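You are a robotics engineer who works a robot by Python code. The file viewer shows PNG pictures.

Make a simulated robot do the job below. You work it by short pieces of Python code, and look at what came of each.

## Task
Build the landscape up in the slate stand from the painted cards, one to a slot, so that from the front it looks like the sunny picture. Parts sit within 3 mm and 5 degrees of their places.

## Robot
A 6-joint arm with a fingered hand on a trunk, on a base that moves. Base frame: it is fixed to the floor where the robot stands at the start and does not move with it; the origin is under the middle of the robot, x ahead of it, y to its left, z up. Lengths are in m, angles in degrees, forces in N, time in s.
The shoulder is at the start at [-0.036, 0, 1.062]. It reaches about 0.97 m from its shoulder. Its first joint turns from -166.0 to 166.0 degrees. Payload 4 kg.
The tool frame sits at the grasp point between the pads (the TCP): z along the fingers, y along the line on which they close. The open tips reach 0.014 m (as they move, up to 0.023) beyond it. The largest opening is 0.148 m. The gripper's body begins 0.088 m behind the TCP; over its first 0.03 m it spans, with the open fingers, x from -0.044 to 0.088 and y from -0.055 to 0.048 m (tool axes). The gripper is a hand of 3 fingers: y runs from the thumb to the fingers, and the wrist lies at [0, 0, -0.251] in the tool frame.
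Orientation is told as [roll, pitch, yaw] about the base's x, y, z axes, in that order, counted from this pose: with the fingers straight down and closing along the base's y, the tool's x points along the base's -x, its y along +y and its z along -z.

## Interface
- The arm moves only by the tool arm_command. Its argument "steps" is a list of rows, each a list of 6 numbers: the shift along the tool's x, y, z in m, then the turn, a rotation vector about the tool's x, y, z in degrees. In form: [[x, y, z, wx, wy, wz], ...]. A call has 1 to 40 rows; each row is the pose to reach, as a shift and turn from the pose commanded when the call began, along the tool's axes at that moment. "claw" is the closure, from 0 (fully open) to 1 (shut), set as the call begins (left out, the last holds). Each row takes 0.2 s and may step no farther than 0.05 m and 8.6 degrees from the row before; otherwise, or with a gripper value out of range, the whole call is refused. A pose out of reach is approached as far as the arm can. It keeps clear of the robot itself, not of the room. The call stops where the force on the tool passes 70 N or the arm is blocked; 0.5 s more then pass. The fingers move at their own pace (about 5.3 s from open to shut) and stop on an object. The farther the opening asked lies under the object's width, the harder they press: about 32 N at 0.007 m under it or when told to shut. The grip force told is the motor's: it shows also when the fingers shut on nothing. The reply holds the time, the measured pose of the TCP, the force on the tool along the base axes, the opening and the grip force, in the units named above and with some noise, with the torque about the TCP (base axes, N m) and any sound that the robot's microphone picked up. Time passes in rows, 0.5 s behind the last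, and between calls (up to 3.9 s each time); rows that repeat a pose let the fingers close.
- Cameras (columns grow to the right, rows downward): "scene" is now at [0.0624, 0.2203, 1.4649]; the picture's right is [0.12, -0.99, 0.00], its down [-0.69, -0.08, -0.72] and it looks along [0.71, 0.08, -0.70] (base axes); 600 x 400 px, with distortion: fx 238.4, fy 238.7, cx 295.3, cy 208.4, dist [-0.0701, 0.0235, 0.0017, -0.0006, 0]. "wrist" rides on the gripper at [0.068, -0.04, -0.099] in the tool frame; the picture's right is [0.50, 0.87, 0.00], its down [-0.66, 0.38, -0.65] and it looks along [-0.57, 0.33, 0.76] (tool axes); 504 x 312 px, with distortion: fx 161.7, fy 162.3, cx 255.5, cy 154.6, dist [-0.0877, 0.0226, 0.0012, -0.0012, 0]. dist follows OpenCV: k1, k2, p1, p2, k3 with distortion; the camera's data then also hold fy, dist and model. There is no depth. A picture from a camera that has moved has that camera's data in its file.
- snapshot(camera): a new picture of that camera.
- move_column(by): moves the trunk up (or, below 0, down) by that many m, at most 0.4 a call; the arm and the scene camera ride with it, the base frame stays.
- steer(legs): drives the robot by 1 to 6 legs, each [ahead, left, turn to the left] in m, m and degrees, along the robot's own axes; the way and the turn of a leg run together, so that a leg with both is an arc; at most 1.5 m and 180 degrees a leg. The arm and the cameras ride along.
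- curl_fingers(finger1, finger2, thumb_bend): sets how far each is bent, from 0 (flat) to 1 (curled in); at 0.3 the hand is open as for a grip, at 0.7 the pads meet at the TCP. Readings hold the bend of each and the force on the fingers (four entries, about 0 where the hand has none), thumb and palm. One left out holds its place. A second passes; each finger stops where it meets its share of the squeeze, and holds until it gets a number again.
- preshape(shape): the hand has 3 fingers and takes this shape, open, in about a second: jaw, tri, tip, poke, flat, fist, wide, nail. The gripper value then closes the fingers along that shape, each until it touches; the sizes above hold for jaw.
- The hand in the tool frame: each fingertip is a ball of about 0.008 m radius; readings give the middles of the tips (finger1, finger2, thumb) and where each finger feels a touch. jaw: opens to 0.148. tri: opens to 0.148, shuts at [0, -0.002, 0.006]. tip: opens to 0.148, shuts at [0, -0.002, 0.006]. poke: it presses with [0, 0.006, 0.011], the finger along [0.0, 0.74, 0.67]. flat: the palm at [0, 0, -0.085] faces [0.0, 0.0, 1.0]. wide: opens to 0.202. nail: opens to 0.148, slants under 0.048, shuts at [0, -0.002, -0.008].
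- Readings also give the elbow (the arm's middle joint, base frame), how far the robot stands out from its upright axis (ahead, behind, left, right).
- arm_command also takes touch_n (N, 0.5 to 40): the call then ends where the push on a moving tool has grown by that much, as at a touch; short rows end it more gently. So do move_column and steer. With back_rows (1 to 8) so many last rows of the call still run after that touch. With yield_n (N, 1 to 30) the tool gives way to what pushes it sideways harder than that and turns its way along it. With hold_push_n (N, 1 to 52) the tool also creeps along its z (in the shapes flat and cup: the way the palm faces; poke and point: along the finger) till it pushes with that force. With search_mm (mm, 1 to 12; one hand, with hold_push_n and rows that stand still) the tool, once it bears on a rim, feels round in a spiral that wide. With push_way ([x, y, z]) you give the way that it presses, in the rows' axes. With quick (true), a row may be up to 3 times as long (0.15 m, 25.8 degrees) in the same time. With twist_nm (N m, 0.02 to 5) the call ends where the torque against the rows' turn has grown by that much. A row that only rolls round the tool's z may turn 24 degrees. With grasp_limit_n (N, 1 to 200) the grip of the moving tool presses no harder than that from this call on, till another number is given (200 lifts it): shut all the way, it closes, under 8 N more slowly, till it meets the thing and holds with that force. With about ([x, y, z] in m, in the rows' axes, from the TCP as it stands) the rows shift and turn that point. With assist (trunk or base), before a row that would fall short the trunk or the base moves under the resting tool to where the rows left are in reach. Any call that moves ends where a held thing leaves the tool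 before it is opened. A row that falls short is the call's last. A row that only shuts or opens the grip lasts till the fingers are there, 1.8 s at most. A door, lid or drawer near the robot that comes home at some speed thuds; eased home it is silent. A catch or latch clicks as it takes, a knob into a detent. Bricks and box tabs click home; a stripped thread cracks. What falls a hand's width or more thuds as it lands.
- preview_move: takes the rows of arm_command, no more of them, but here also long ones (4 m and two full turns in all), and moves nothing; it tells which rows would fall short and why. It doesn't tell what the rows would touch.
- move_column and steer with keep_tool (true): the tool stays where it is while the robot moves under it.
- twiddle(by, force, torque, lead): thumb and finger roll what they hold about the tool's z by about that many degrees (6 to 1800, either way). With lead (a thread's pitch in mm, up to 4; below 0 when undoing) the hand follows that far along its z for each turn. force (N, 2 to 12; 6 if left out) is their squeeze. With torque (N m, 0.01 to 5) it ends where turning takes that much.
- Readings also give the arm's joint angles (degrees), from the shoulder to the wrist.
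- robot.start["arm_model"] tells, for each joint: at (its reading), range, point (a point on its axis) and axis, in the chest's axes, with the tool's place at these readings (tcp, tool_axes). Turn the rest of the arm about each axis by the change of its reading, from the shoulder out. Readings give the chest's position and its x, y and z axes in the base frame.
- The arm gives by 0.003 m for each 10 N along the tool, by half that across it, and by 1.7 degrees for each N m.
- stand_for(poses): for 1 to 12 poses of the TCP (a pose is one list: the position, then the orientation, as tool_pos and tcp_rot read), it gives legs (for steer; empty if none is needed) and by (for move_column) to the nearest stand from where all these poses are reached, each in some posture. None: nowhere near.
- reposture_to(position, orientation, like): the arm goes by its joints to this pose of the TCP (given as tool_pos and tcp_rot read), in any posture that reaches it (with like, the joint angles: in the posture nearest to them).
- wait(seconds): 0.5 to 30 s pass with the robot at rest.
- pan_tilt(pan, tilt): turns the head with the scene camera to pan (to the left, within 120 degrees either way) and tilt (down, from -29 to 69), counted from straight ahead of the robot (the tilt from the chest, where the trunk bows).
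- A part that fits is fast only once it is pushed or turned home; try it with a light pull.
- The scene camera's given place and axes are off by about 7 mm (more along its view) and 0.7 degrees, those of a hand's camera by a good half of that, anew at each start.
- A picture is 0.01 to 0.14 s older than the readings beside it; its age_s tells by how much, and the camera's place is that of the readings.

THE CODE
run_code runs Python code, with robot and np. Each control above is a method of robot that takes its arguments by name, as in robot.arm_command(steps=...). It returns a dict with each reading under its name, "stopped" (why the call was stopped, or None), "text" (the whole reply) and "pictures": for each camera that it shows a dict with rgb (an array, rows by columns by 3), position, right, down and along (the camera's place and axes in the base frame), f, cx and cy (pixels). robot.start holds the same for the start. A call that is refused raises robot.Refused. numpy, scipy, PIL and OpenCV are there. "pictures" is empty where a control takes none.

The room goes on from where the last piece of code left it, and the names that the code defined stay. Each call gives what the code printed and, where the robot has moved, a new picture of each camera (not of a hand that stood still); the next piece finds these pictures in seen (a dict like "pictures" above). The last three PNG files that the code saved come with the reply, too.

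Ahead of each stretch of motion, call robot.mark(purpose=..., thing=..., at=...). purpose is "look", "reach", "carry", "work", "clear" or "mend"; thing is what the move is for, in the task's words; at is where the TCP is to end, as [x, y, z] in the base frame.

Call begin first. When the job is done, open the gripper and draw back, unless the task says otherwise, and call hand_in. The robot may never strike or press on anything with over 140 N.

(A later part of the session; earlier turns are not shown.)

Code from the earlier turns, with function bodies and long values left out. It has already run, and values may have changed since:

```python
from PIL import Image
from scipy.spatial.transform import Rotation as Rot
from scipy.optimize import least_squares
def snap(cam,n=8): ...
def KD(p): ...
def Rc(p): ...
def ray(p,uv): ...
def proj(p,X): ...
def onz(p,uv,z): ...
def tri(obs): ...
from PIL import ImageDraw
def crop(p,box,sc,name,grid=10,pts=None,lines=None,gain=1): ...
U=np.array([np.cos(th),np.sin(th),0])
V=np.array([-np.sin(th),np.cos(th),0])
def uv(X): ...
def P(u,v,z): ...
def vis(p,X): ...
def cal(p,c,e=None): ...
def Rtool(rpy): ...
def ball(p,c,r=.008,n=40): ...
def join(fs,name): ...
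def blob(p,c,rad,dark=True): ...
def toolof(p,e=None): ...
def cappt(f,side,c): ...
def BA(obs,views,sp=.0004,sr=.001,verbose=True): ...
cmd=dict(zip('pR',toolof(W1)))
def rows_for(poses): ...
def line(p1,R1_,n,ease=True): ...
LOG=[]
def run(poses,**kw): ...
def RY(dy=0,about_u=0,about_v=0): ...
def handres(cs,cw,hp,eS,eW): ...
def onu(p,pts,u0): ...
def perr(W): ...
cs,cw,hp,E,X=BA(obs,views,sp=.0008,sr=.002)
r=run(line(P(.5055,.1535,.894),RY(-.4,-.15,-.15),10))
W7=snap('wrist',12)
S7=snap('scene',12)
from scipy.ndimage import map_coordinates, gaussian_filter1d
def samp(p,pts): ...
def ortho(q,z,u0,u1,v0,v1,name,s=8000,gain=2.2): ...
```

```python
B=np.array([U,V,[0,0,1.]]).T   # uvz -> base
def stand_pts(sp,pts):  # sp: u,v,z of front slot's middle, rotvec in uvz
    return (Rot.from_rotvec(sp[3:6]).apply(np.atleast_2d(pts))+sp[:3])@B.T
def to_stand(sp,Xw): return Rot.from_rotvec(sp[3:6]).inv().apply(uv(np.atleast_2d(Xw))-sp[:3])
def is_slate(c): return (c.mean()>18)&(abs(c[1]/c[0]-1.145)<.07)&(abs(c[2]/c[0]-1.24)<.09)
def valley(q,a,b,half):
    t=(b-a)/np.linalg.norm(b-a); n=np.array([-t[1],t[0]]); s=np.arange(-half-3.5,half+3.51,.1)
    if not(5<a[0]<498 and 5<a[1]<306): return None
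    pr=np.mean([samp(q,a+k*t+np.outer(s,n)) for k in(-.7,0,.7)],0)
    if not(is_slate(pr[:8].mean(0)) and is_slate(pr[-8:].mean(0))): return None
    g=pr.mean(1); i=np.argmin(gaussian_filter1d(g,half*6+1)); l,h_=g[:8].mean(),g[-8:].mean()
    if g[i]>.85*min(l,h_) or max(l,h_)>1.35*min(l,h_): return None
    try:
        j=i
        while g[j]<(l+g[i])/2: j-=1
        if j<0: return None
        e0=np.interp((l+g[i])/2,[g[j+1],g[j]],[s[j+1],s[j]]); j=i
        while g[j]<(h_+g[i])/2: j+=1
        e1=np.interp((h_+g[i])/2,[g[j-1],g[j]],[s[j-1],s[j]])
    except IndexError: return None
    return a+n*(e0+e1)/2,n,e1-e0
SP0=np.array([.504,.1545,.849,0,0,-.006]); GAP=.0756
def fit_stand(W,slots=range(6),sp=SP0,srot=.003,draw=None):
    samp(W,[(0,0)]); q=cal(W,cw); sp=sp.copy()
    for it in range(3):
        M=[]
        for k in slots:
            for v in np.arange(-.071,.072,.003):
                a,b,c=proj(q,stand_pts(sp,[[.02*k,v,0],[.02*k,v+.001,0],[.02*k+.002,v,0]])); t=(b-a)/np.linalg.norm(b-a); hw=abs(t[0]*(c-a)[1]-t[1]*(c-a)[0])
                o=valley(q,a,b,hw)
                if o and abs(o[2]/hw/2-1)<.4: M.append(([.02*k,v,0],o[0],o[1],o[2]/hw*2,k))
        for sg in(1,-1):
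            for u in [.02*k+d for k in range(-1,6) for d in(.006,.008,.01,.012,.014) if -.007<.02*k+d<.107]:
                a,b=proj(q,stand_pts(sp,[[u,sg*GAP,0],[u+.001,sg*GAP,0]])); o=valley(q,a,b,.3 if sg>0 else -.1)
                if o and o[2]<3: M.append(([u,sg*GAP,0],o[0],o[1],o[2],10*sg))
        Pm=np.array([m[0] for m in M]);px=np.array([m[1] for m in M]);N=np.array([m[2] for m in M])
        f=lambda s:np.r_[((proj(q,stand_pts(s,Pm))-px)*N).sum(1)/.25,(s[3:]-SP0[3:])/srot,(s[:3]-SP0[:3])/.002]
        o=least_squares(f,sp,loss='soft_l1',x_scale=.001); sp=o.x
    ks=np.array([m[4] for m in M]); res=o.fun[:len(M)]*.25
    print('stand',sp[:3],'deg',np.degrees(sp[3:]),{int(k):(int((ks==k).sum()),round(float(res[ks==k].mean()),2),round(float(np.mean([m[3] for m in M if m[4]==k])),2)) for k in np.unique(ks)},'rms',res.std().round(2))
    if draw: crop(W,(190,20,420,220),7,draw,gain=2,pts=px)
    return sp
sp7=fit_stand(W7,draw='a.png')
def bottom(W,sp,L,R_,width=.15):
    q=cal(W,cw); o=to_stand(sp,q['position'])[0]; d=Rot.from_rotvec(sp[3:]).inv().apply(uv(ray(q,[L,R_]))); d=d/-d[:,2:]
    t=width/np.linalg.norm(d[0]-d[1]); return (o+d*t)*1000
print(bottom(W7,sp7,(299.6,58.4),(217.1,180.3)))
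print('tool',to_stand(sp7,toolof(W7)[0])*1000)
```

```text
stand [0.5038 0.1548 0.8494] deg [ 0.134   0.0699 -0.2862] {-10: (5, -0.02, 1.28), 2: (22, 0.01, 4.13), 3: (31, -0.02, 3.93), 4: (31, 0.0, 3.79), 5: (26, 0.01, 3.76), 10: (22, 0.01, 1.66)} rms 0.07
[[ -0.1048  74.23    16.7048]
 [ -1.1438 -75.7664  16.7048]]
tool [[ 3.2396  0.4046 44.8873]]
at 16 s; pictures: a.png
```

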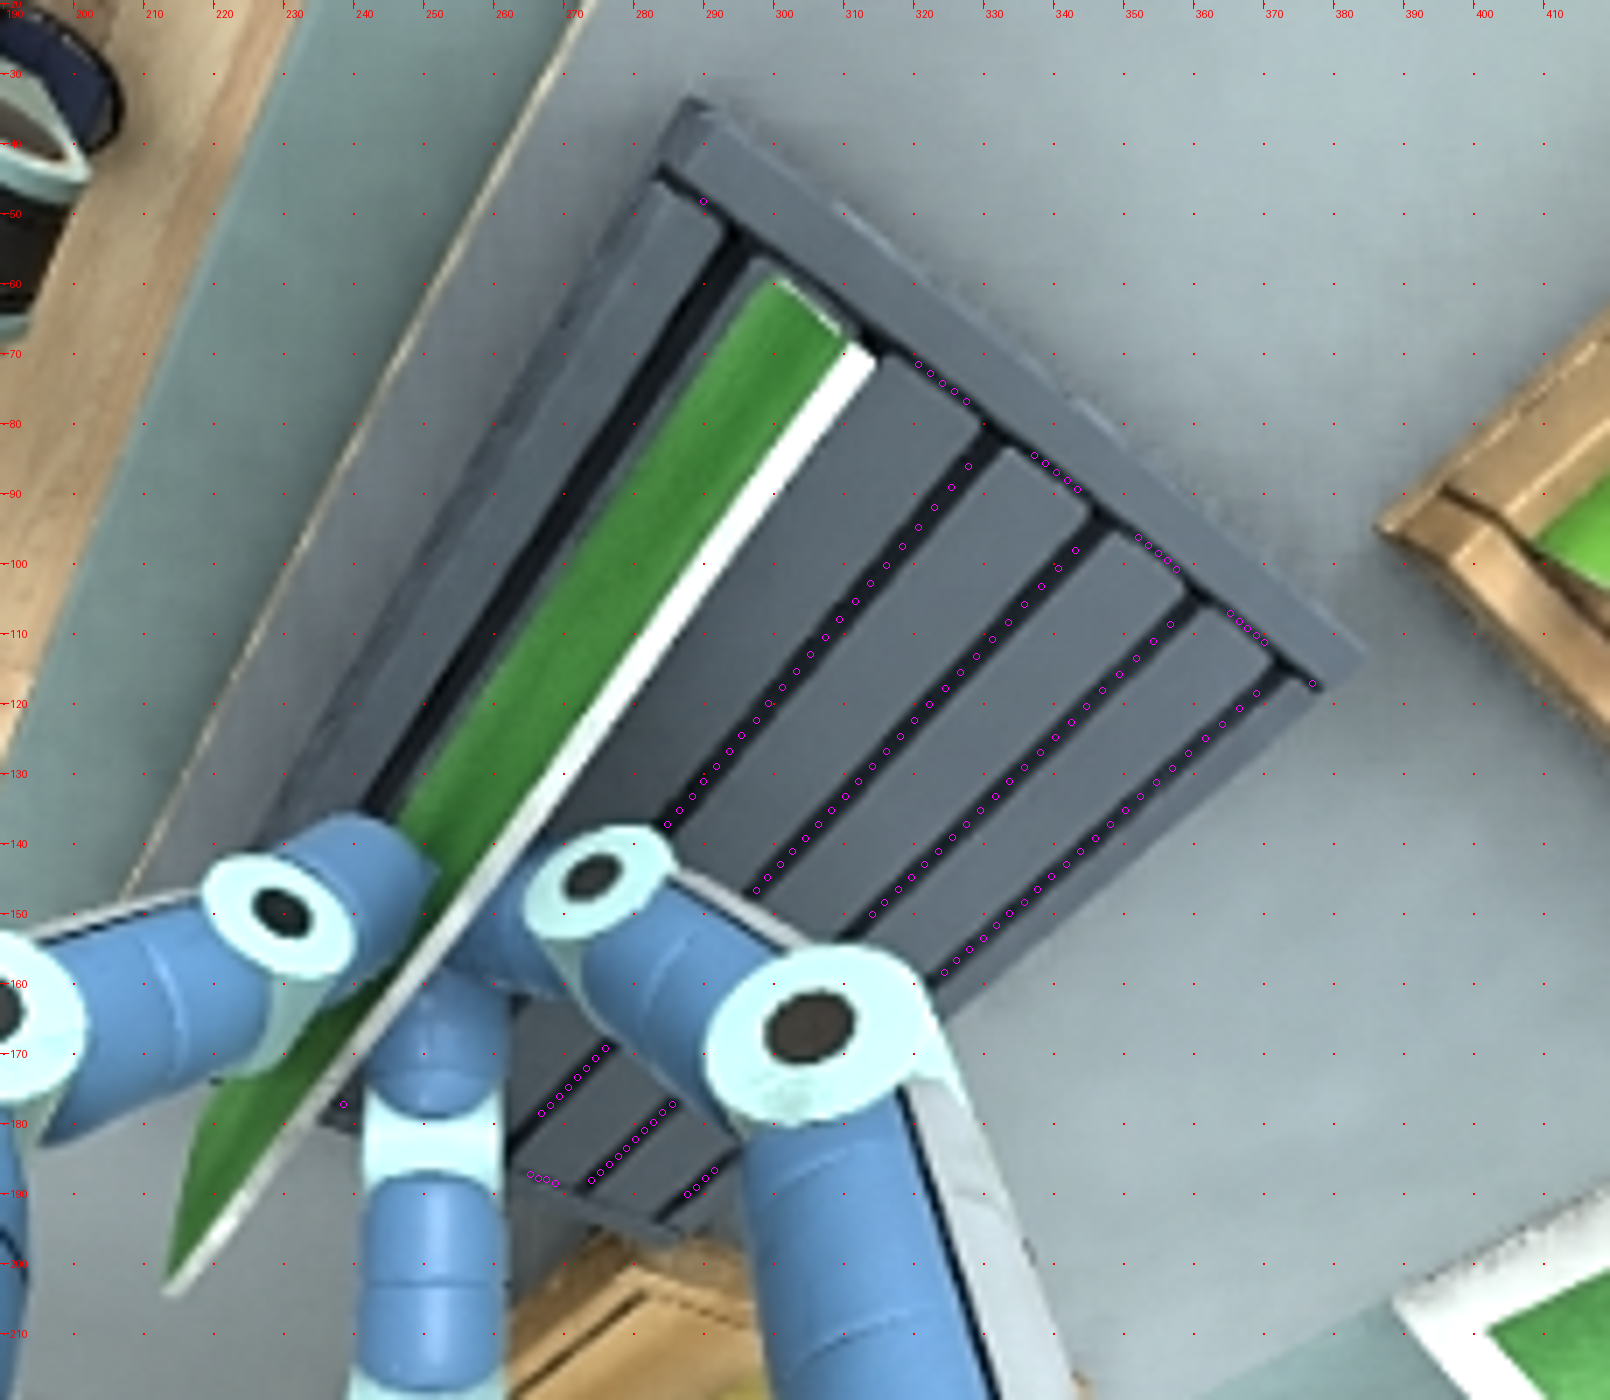

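```python
SL=np.array([1,1.13,1.2]); SL/=np.linalg.norm(SL)
def card_pts(sp,cp,pts): # cp: middle of the bottom front edge in the stand's frame + rotvec
    return stand_pts(sp,Rot.from_rotvec(cp[3:]).apply(np.atleast_2d(pts))+cp[:3])
def fit_card(W,sp,L,R_,hl,hr,tilt=0,st=.003,draw=None,lean0=0):
    q=cal(W,cw); b=bottom(W,sp,L,R_)/1000; cp=np.r_[b.mean(0),tilt,lean0,-(b[0,0]-b[1,0])/.15]
    col=samp(W,proj(q,card_pts(sp,cp,[[0,v,.008] for v in np.arange(.02,.07,.005)]))).mean(0); e=col-SL*(col@SL); e/=np.linalg.norm(e); cn=col/np.linalg.norm(col)
    segs=[([0,v,0],[0,1,0],[0,0,1],0) for v in np.arange(-.072,.073,.002)]+[([0,.075,z],[0,0,1],[0,-1,0],1) for z in np.arange(.006,hl-.004,.002)]+[([0,-.075,z],[0,0,1],[0,1,0],2) for z in np.arange(.003,hr-.007,.0015)]
    for it in range(4):
        M=[]
        for p_,t_,i_,k in segs:
            p_=np.array(p_); a,b,c=proj(q,card_pts(sp,cp,[p_,p_+.001*np.array(t_),p_+.001*np.array(i_)])); t=(b-a)/np.linalg.norm(b-a); n=np.array([-t[1],t[0]]); n*=np.sign(n@(c-a))
            s=np.arange(-2.8,2.81,.1); pr=np.mean([samp(W,a+j*t+np.outer(s,n)) for j in(-.5,0,.5)],0); g=pr@e
            ci,co=pr[-5:].mean(0),pr[:5].mean(0)
            if ci@cn/np.linalg.norm(ci)<.993 or np.linalg.norm(co-SL*(co@SL))>7 or g[-5:].mean()-g[:5].mean()<.45*(col@e): continue
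            m=(g[-5:].mean()+g[:5].mean())/2; j=np.where((g[:-1]<m)&(g[1:]>=m))[0]
            if len(j)!=1: continue
            M.append((p_,a+n*np.interp(m,g[j[0]:j[0]+2],s[j[0]:j[0]+2]),n,k))
        Pm=np.array([m[0] for m in M]);px=np.array([m[1] for m in M]);N=np.array([m[2] for m in M])
        f=lambda c:np.r_[((proj(q,card_pts(sp,c,Pm))-px)*N).sum(1)/.4,(c[3]-tilt)/st,(c[4]-lean0)/.1]
        o=least_squares(f,cp,loss='soft_l1',x_scale=.001); cp=o.x
    ks=np.array([m[3] for m in M]); ends=(Rot.from_rotvec(cp[3:]).apply([[.0015,.075,0],[.0015,-.075,0]])+cp[:3])*1000
    print('card ends',np.round(ends,2).tolist(),'tilt,lean,yaw',np.degrees(cp[3:]).round(2),'n',np.bincount(ks),'rms',(o.fun[:len(M)]*.4).std().round(2))
    if draw: crop(W,(190,20,420,260),6,draw,gain=2,pts=px,lines=[proj(q,card_pts(sp,cp,[[0,.075,z] for z in np.linspace(hl,0,5)]+[[0,v,0] for v in np.linspace(.075,-.075,9)]+[[0,-.075,z] for z in np.linspace(0,hr,5)]))])
    return cp
cp7=fit_card(W7,sp7,(299.6,58.4),(217.1,180.3),.024,.030,draw='a.png')
_=fit_card(W7,sp7,(299.6,58.4),(217.1,180.3),.024,.030,st=.1)
```

```text
card ends [[2.03, 74.16, 14.11], [0.89, -75.83, 14.12]] tilt,lean,yaw [-0.    0.55 -0.43] n [41  7 14] rms 0.04
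card ends [[2.16, 74.12, 13.68], [0.9, -75.87, 14.09]] tilt,lean,yaw [-0.15  0.51 -0.48] n [41  7 14] rms 0.04
at 16 s; pictures: a.png
```

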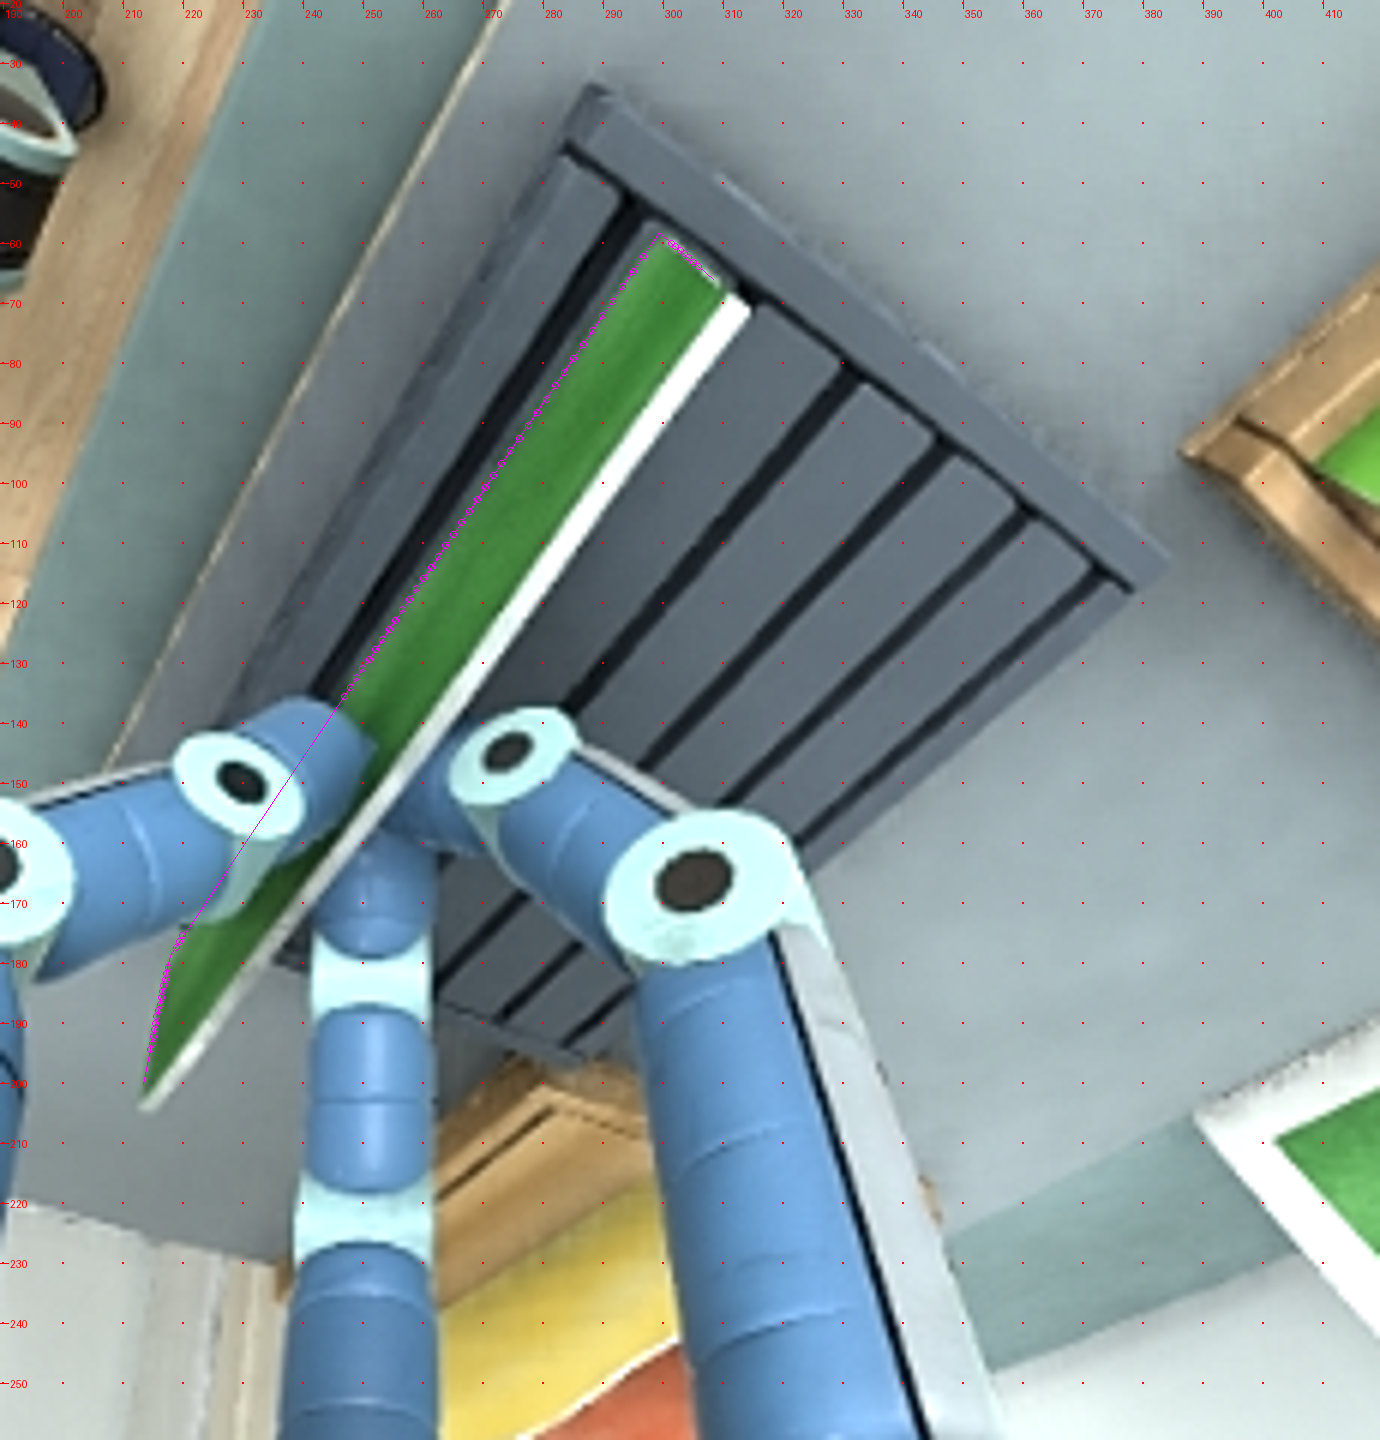

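```python
def nudge(du=0,dv=0,dz=0,dyaw=0,dtilt=0,dlean=0,n=3,ease=True,**kw):
    R=Rot.from_rotvec(B@np.radians([dtilt,dlean,dyaw])).as_matrix()@cmd['R']
    return run(line(cmd['p']+B@np.array([du,dv,dz])/1000,R,n,ease),**kw)
r=nudge(-1.3,.8,-12,.43,n=4)
W8=snap('wrist',10); perr(W8); sp8=fit_stand(W8); cp8=fit_card(W8,sp8,(299.6,58.4),(217.6,179),.024,.030)
crop(W8,(200,25,360,210),7,'a.png',gain=2.2)
```

```text
t 16.9 stop None uv [0.5037 0.1539 0.8826] rot [0.1, 0.0, -76.0] F [-0.5, 0.8, -0.9] M [0.02, -0.04, -0.01] w 0.0024 gf 20.2 [0.1, 0.0, 0.0, 0.0, 18.3, 0.0]
cam tool [0.5057 0.1535 0.883 ] cmd [0.5042 0.1543 0.882 ] rot err(u,v,z) [ 0.2098  0.0844 -0.4159]
stand [0.5036 0.1531 0.8514] deg [ 0.0956  0.0269 -0.4766] {-10: (4, -0.03, 1.15), 1: (4, 0.04, 4.28), 2: (21, -0.02, 4.08), 3: (31, 0.0, 3.93), 4: (32, 0.01, 3.81), 5: (25, 0.0, 3.76), 10: (22, 0.0, 1.76)} rms 0.06
card ends [[1.12, 74.29, 0.36], [-0.3, -75.71, 0.37]] tilt,lean,yaw [ 0.    0.67 -0.54] n [41  7 14] rms 0.05
at 17 s; pictures: scene, wrist, a.png
```

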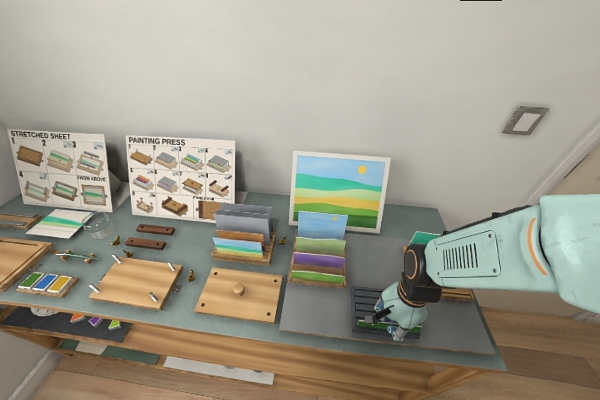

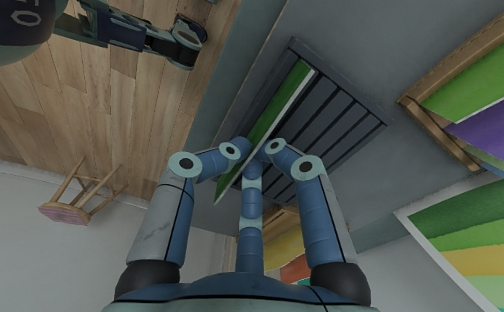

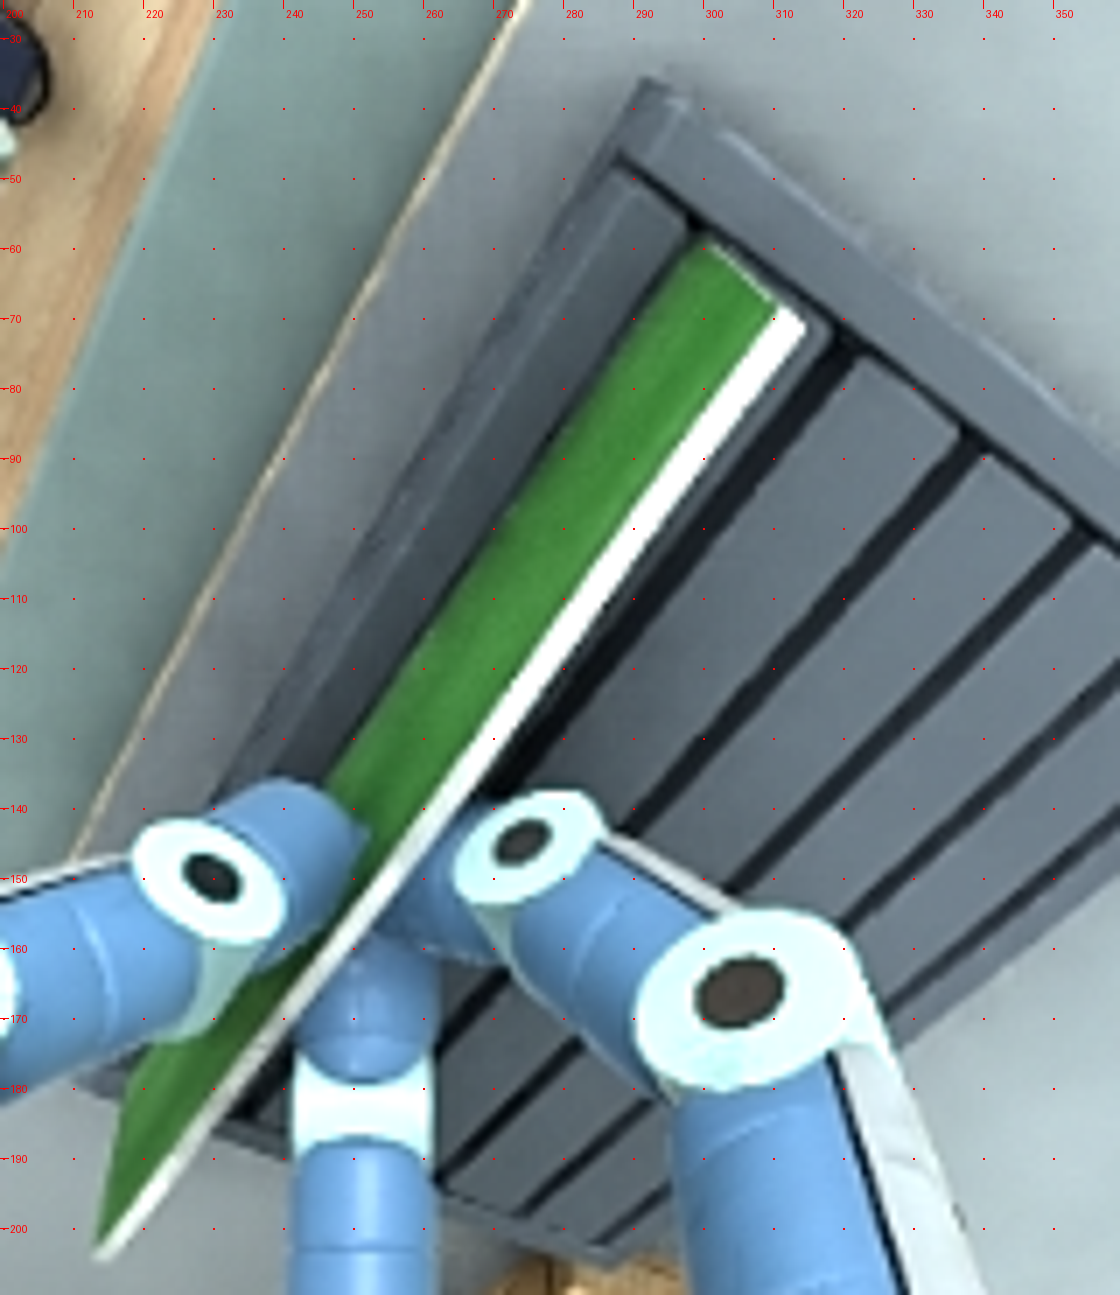

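```python
r=nudge(-.35,.7,0,.55,n=2)
W9=snap('wrist',10); perr(W9); sp9=fit_stand(W9); cp9=fit_card(W9,sp9,(299.6,58.4),(217.6,179),.024,.030)
crop(W9,(200,25,360,210),7,'a.png',gain=2.2)
```

```text
t 17.6 stop None uv [0.5041 0.1554 0.8815] rot [0.1, -0.1, -74.9] F [0.2, 0.7, -0.2] M [-0.04, -0.01, 0.03] w 0.0024 gf 20.2 [0.0, 0.0, 0.1, 0.1, 18.3, 0.0]
cam tool [0.5055 0.1545 0.8815] cmd [0.5038 0.155  0.882 ] rot err(u,v,z) [0.1292 0.1094 0.1441]
stand [0.5036 0.1531 0.8497] deg [ 0.0045  0.0043 -0.2621] {-10: (3, -0.06, 1.16), 1: (7, -0.0, 4.23), 2: (20, -0.0, 4.05), 3: (30, -0.02, 3.84), 4: (32, 0.03, 3.78), 5: (24, -0.01, 3.75), 10: (22, 0.0, 1.77)} rms 0.07
card ends [[-0.7, 75.33, 1.13], [0.62, -74.66, 1.12]] tilt,lean,yaw [0.   0.69 0.5 ] n [40  7 14] rms 0.06
at 18 s; pictures: scene, wrist, a.png
```

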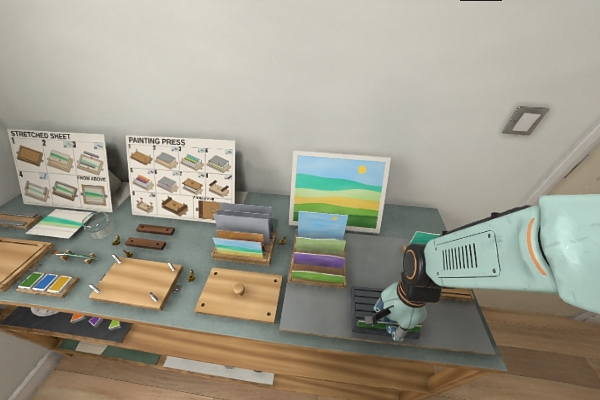

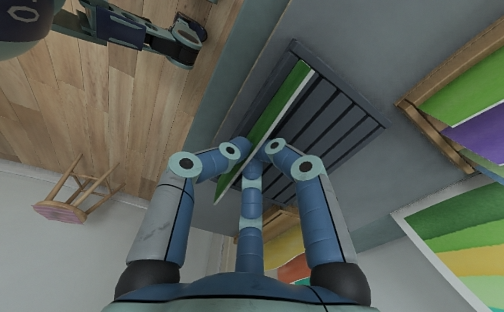

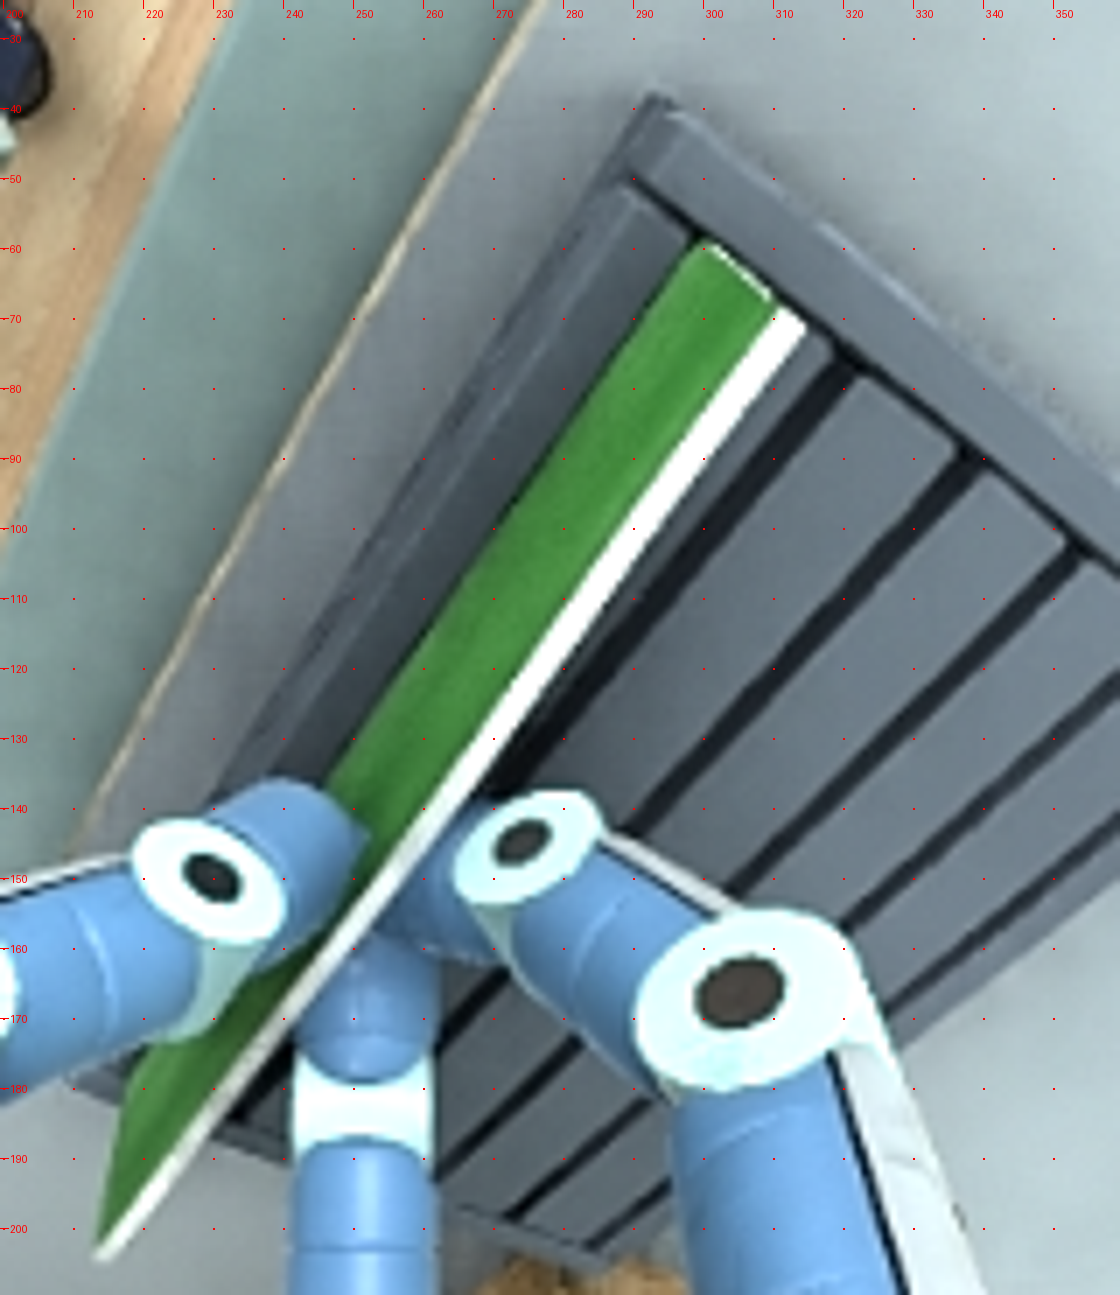

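```python
r=nudge(0,-.2,0,-.5,n=2)
W10=snap('wrist',10); perr(W10); sp10=fit_stand(W10); cp10=fit_card(W10,sp10,(299.6,58.4),(217.6,179),.024,.030)
for c,l in LOG[-4:]: print(l['joint angles'])
```

```text
t 18.0 stop None uv [0.5041 0.1554 0.8814] rot [0.1, -0.1, -75.5] F [0.3, -0.3, -0.2] M [0.0, 0.0, -0.02] w 0.0024 gf 20.4 [0.0, 0.1, 0.1, 0.0, 18.3, 0.0]
cam tool [0.5054 0.1551 0.8818] cmd [0.5038 0.1548 0.882 ] rot err(u,v,z) [0.1631 0.0804 0.1723]
stand [0.5035 0.1537 0.8503] deg [ 0.0564  0.0411 -0.3564] {-10: (2, -0.12, 1.15), 1: (7, -0.02, 4.21), 2: (21, -0.01, 4.09), 3: (30, -0.0, 3.89), 4: (32, 0.01, 3.81), 5: (26, -0.0, 3.73), 10: (22, 0.01, 1.74)} rms 0.07
card ends [[0.02, 75.32, 0.59], [0.13, -74.68, 0.58]] tilt,lean,yaw [0.   0.71 0.05] n [40  7 14] rms 0.04
[-0.9, 3.6, 0.0, 134.0, -0.6, 32.2, 1.6]
[-0.8, 5.4, 0.0, 134.7, -0.4, 29.8, 1.3]
[-1.0, 5.4, 0.0, 134.7, -0.5, 29.8, 0.6]
[-1.0, 5.4, 0.0, 134.7, -0.5, 29.8, 1.1]
at 18 s; pictures: scene, wrist
```

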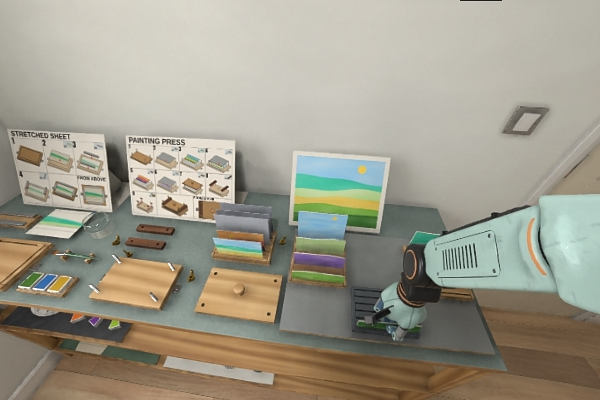

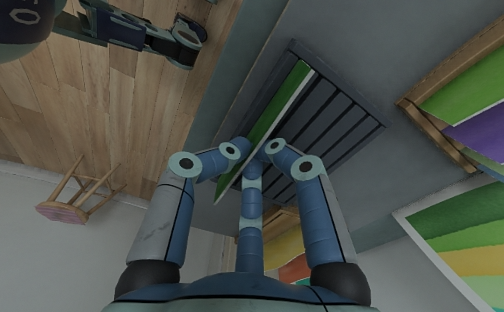

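```python
r=nudge(0,0,-17,n=8,ease=False,touch_n=3); print(r['text'])
W11=snap('wrist',10); perr(W11); sp11=fit_stand(W11); print('tool',to_stand(sp11,toolof(W11)[0])*1000,'before',to_stand(sp10,toolof(W10)[0])*1000)
crop(W11,(200,25,360,210),7,'a.png',gain=2.2)
```

```text
t 19.8 stop stopped in row 7: the force on the tool changed by as much as was asked; the commanded pose now lies on the row's line, as far along as the tool got uv [0.5044 0.1553 0.8736] rot [0.1, 0.0, -75.5] F [-0.6, -1.0, 1.7] M [0.03, 0.0, 0.02] w 0.0028 gf 19.7 [0.1, 0.0, 0.0, 0.0, 18.9, 0.0]
time: 19.8
tool_pos: [0.4504, 0.2751, 0.8736]
tcp_rot: [0.1, 0.0, -75.5]
force: [-0.6, -1.0, 1.7]
moment: [0.03, 0.0, 0.02]
grip_width: 0.0028
grasp_force: 19.7
shape: jaw
bend: [0.71, 0.71, 0.69]
finger forces: [0.1, 0.0, 0.0, 0.0, 18.9, 0.0]
fingertips: [[0.0051, 0.0039, 0.0054], [-0.0056, 0.0034, 0.0051], [0.0005, -0.0085, 0.005]]
touch: [-, -, [-0.0003, -0.0036, 0.0048]]
joint angles: [-0.8, 6.8, 0.0, 135.0, -0.3, 28.2, 0.8]
elbow: [0.2638, 0.2243, 1.4098]
joints allow a turn about the tool's z of: [170.0, -170.0]
trunk travel left (down, up): [-0.214, 0.103]
robot x, y, heading: [0.1563, 0.1925, 14.0]
stands out: [0.354, 0.305, 0.331, 0.26]
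chest position: [0.091, 0.1783, 1.0676]
chest axes: [[0.9547, 0.2418, -0.1733], [-0.2455, 0.9694, 0.0001], [0.168, 0.0425, 0.9849]]
head pan, tilt: [6.7, 44.3]
stopped in row 7: the force on the tool changed by as much as was asked; the commanded pose now lies on the row's line, as far along as the tool got
cam tool [0.5054 0.1537 0.8737] cmd [0.5038 0.1548 0.865 ] rot err(u,v,z) [0.2197 0.1188 0.0793]
stand [0.5034 0.153  0.8512] deg [ 0.0949 -0.0561 -0.3853] {1: (10, 0.01, 4.06), 2: (23, -0.02, 4.12), 3: (30, 0.0, 3.91), 4: (30, 0.03, 3.85), 5: (24, -0.02, 3.64), 10: (23, -0.0, 1.82)} rms 0.07
tool [[ 1.9904  0.7104 22.575 ]] before [[ 1.8342  1.4499 31.511 ]]
at 20 s; pictures: scene, wrist, a.png
```

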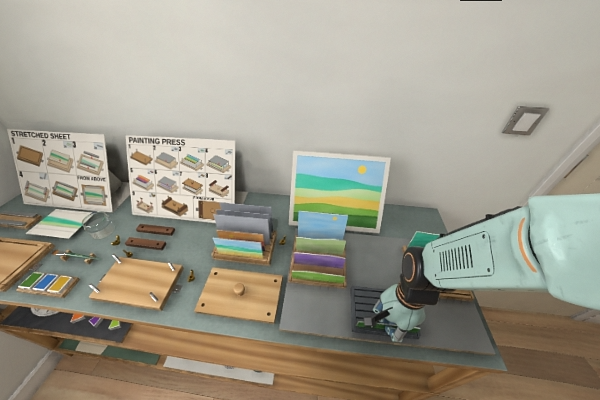

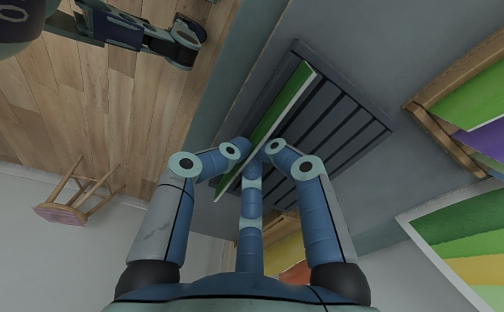

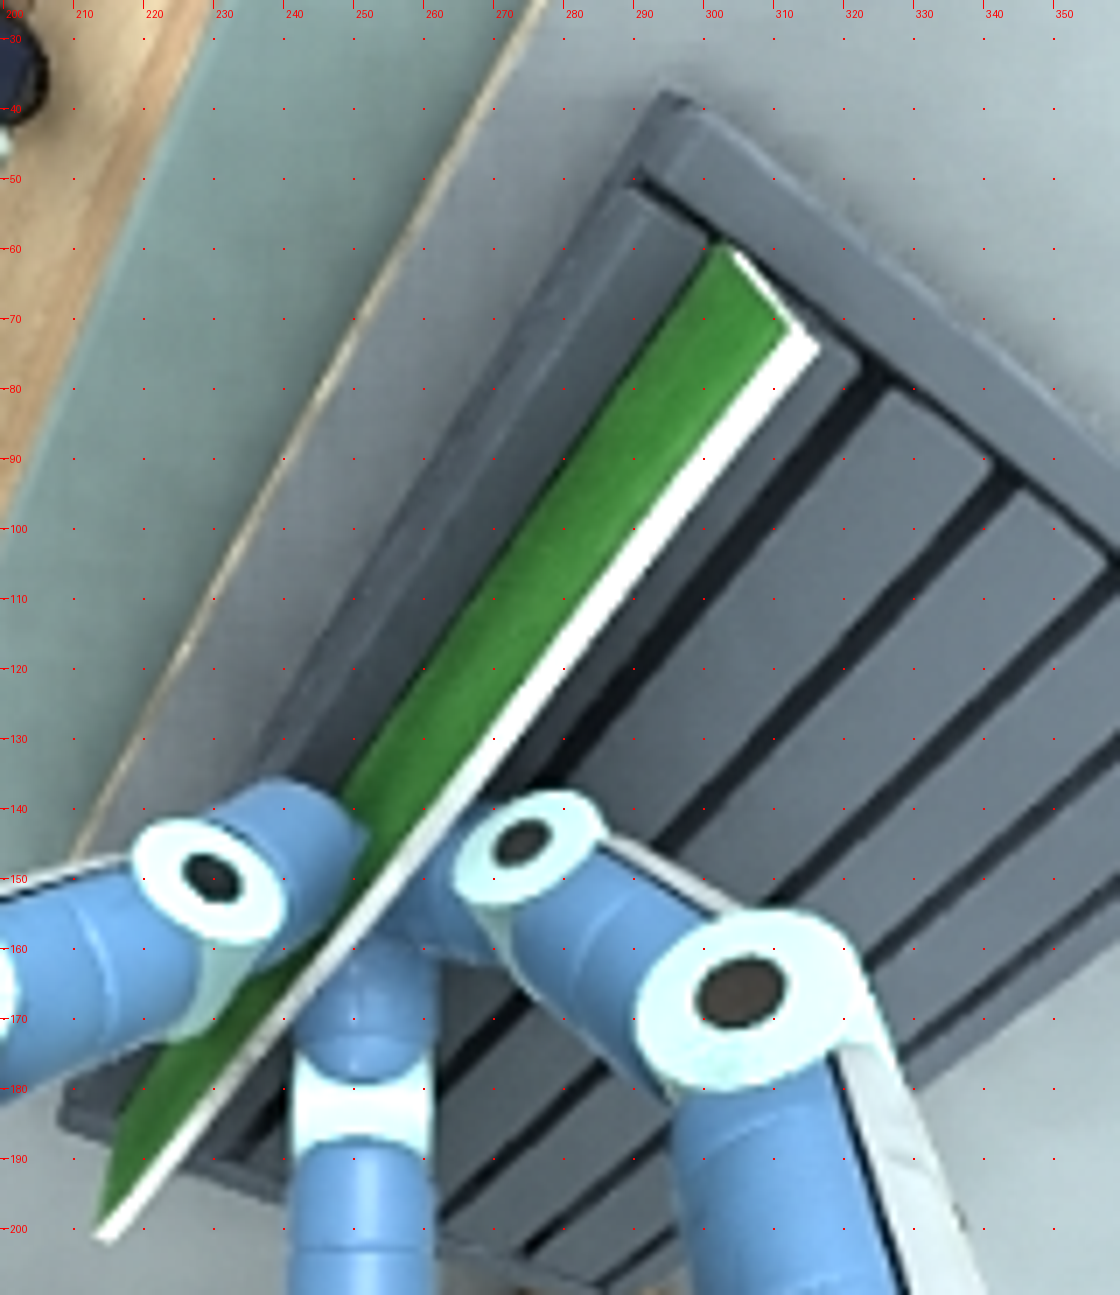

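```python
cmd['p']=np.array(P(.5038,.1548,.8736))
crop(W10,(285,40,330,85),18,'t1.png',gain=2.2,grid=5);crop(W11,(285,40,330,85),18,'t2.png',gain=2.2,grid=5);join(['t1.png','t2.png'],'a.png')
crop(W10,(200,165,245,210),18,'t1.png',gain=2.6,grid=5);crop(W11,(200,165,245,210),18,'t2.png',gain=2.6,grid=5);join(['t1.png','t2.png'],'b.png')
S11=snap('scene',12); crop(S11,(340,295,435,345),16,'c.png',gain=1.6)
def on_slot(W,sp,pts,u0=0):
    q=cal(W,cw); o=to_stand(sp,q['position'])[0]; d=Rot.from_rotvec(sp[3:]).inv().apply(uv(ray(q,pts))); return (o+d*((u0-o[0])/d[:,:1]))*1000
print(on_slot(W10,sp10,[(312.7,69.7),(213.7,204.5)],.0004)); print(on_slot(W11,sp11,[(314.5,72.7),(214.2,202)],.0005))
```

```text
[[  0.4     75.1692  29.3472]
 [  0.4    -74.9566  35.1509]]
[[  0.5     73.9044  25.6472]
 [  0.5    -75.935   22.9963]]
at 20 s; pictures: a.png, b.png, c.png
```

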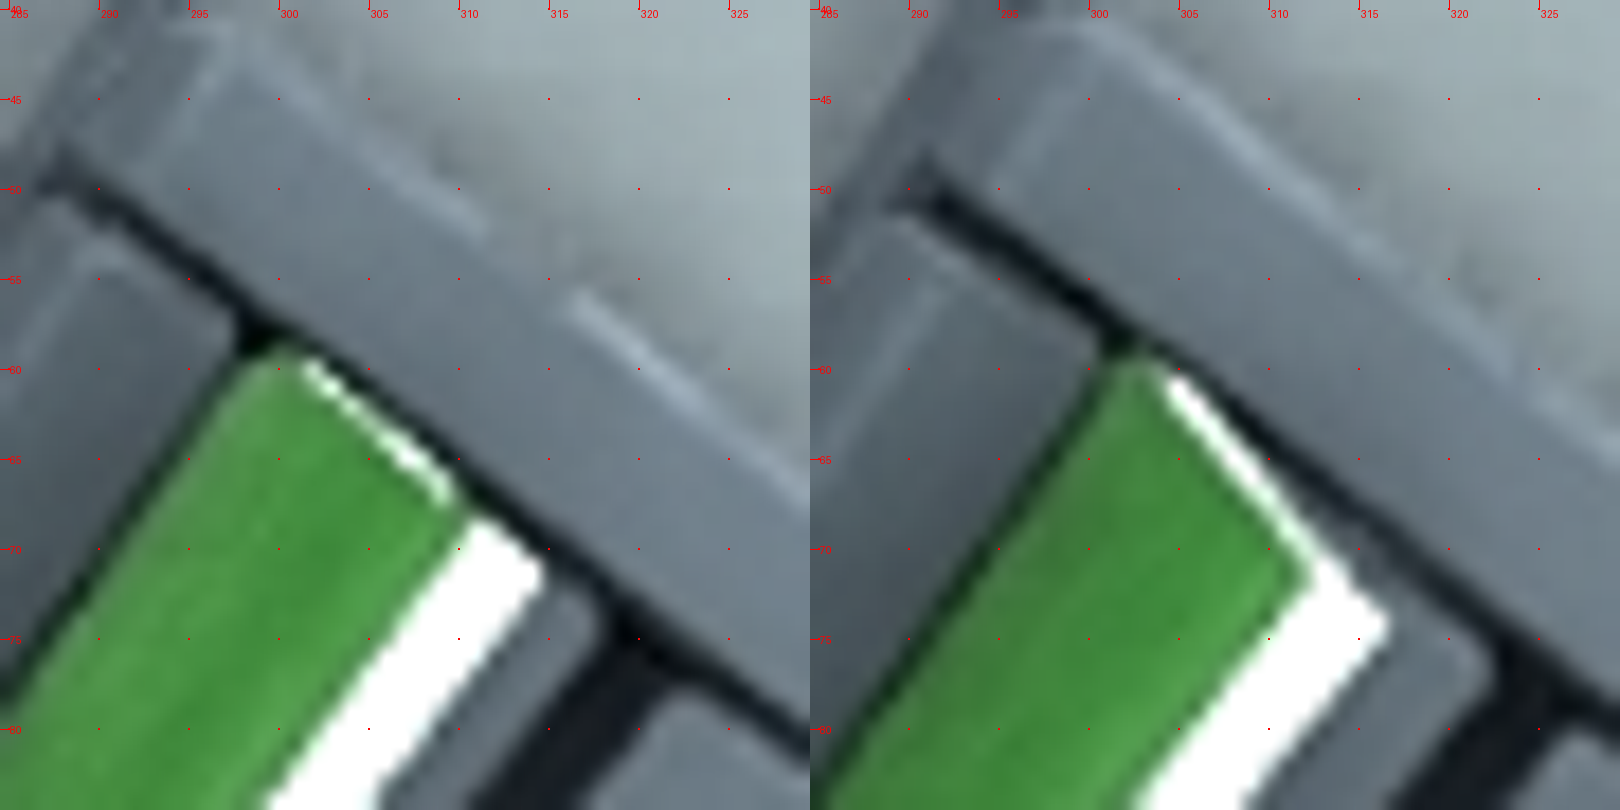

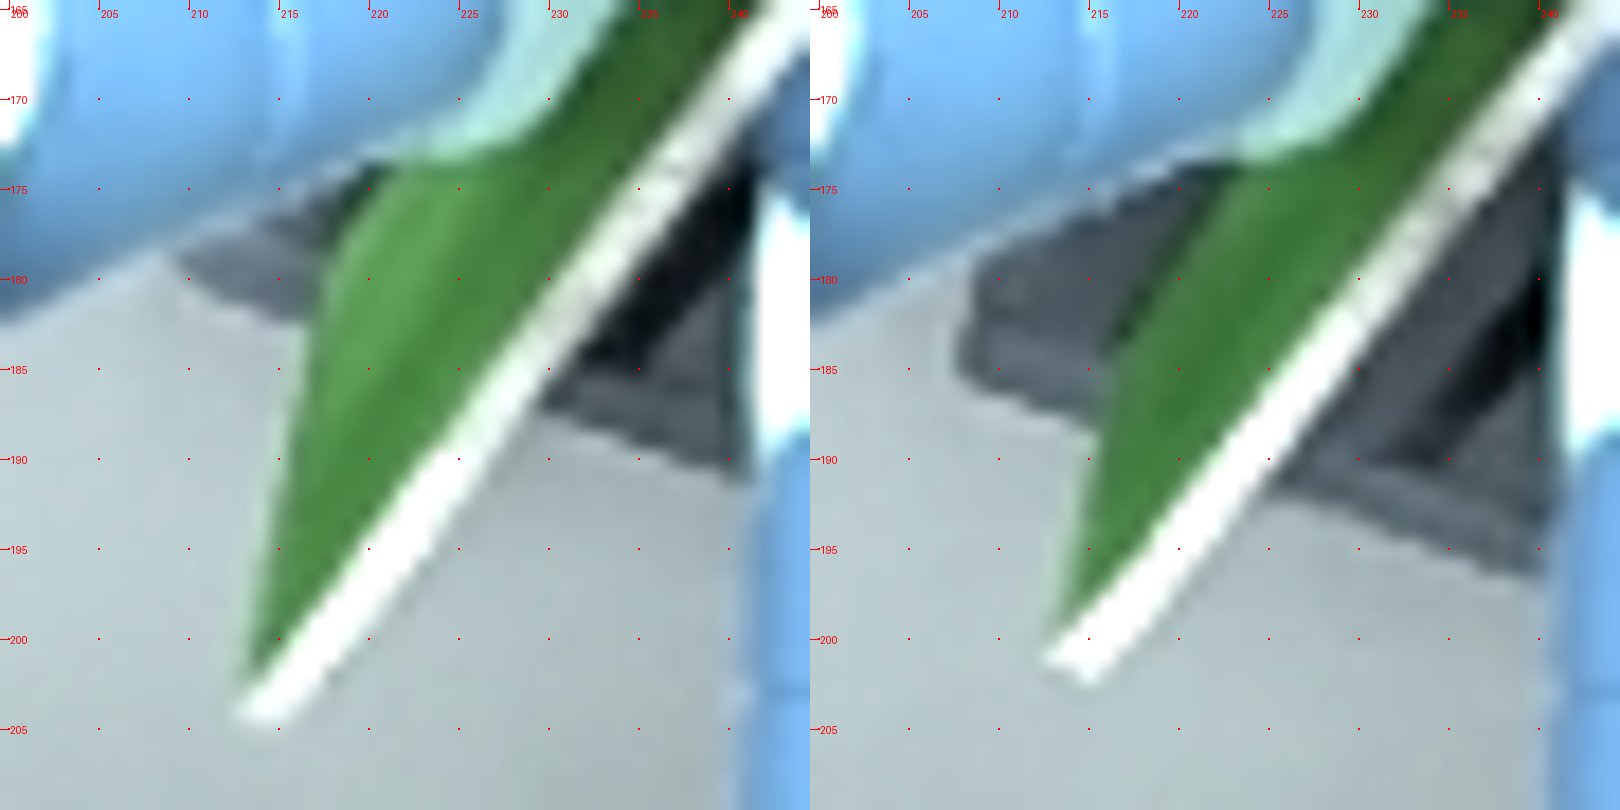

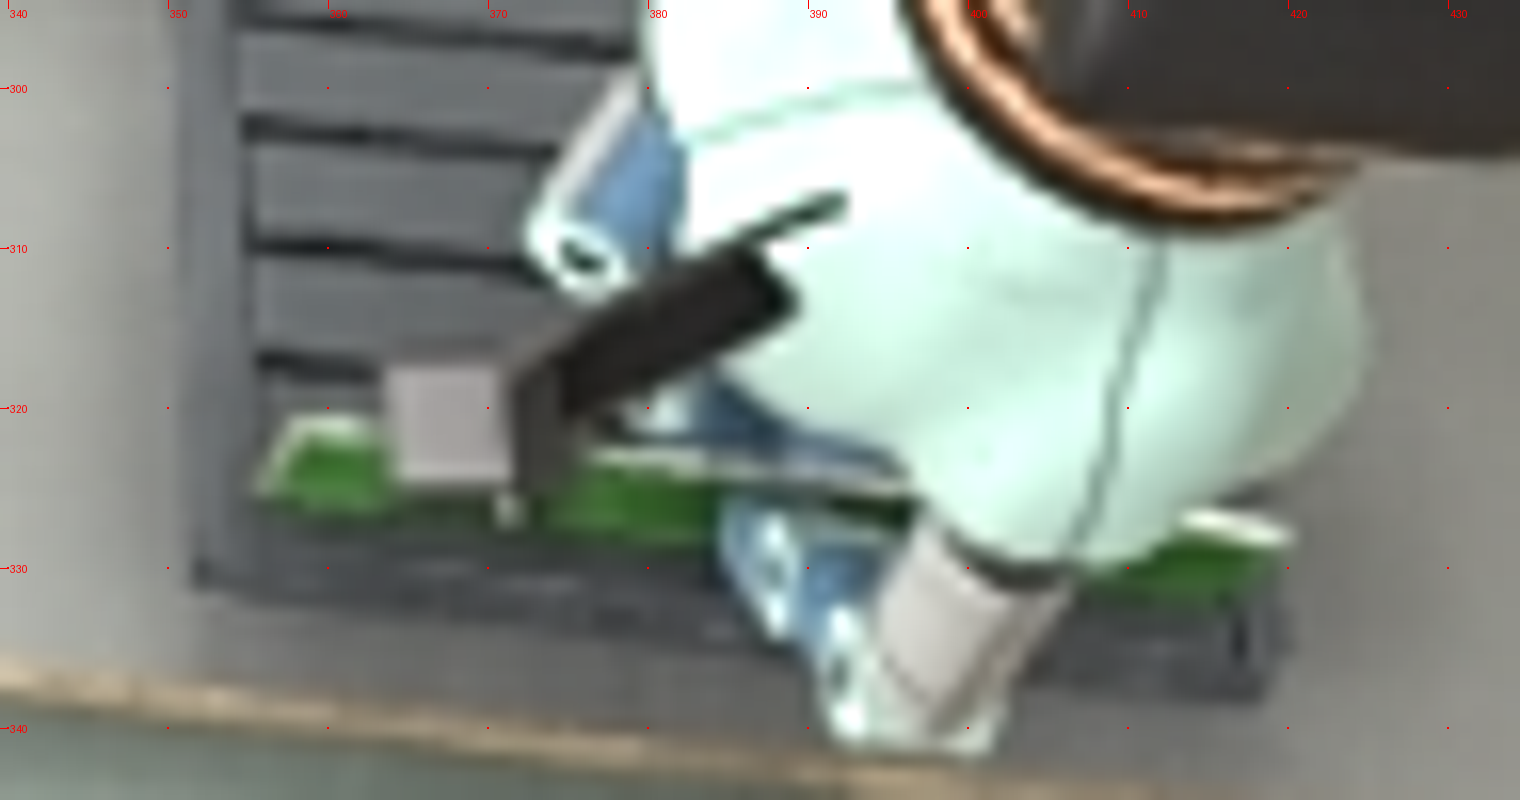

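```python
p0=cmd['p'].copy()
ps=[(p0+B@np.array(d)/1000,cmd['R']) for d in [(0,-.6,0),(0,-1.1,0),(0,-1.1,-1),(0,-1.1,-2.5),(0,-1.1,-4),(0,-1.1,-5.5),(0,-1.1,-7),(0,-1.1,-8.5)]]
r=run(ps,touch_n=4.5); print(r['touch'])
W12=snap('wrist',10); perr(W12); sp12=fit_stand(W12); print('tool',to_stand(sp12,toolof(W12)[0])*1000)
crop(W12,(285,40,330,85),18,'t1.png',gain=2.2,grid=5);crop(W12,(200,165,245,210),18,'t2.png',gain=2.6,grid=5);join(['t1.png','t2.png'],'a.png')
```

```text
t 22.0 stop stopped in row 8: the force on the tool changed by as much as was asked; the commanded pose now lies on the row's line, as far along as the tool got uv [0.5048 0.154  0.8676] rot [0.1, -0.1, -75.5] F [-0.2, -0.4, 1.4] M [0.01, -0.02, 0.01] w 0.0026 gf 19.9 [0.1, 0.1, 0.0, 0.1, 19.3, 0.1]
[None, None, [0.0002, -0.004, 0.0046]]
cam tool [0.5047 0.1531 0.869 ] cmd [0.5038 0.1537 0.8651] rot err(u,v,z) [0.1255 0.0878 0.0992]
stand [0.5032 0.1529 0.8508] deg [ 0.0864 -0.0201 -0.3657] {-10: (1, -0.02, 1.03), 1: (12, 0.03, 4.13), 2: (22, -0.04, 4.15), 3: (31, -0.0, 3.96), 4: (30, 0.04, 3.82), 5: (25, -0.02, 3.63), 10: (25, 0.0, 1.91)} rms 0.06
tool [[ 1.5244  0.2043 18.1667]]
at 22 s; pictures: scene, wrist, a.png
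```

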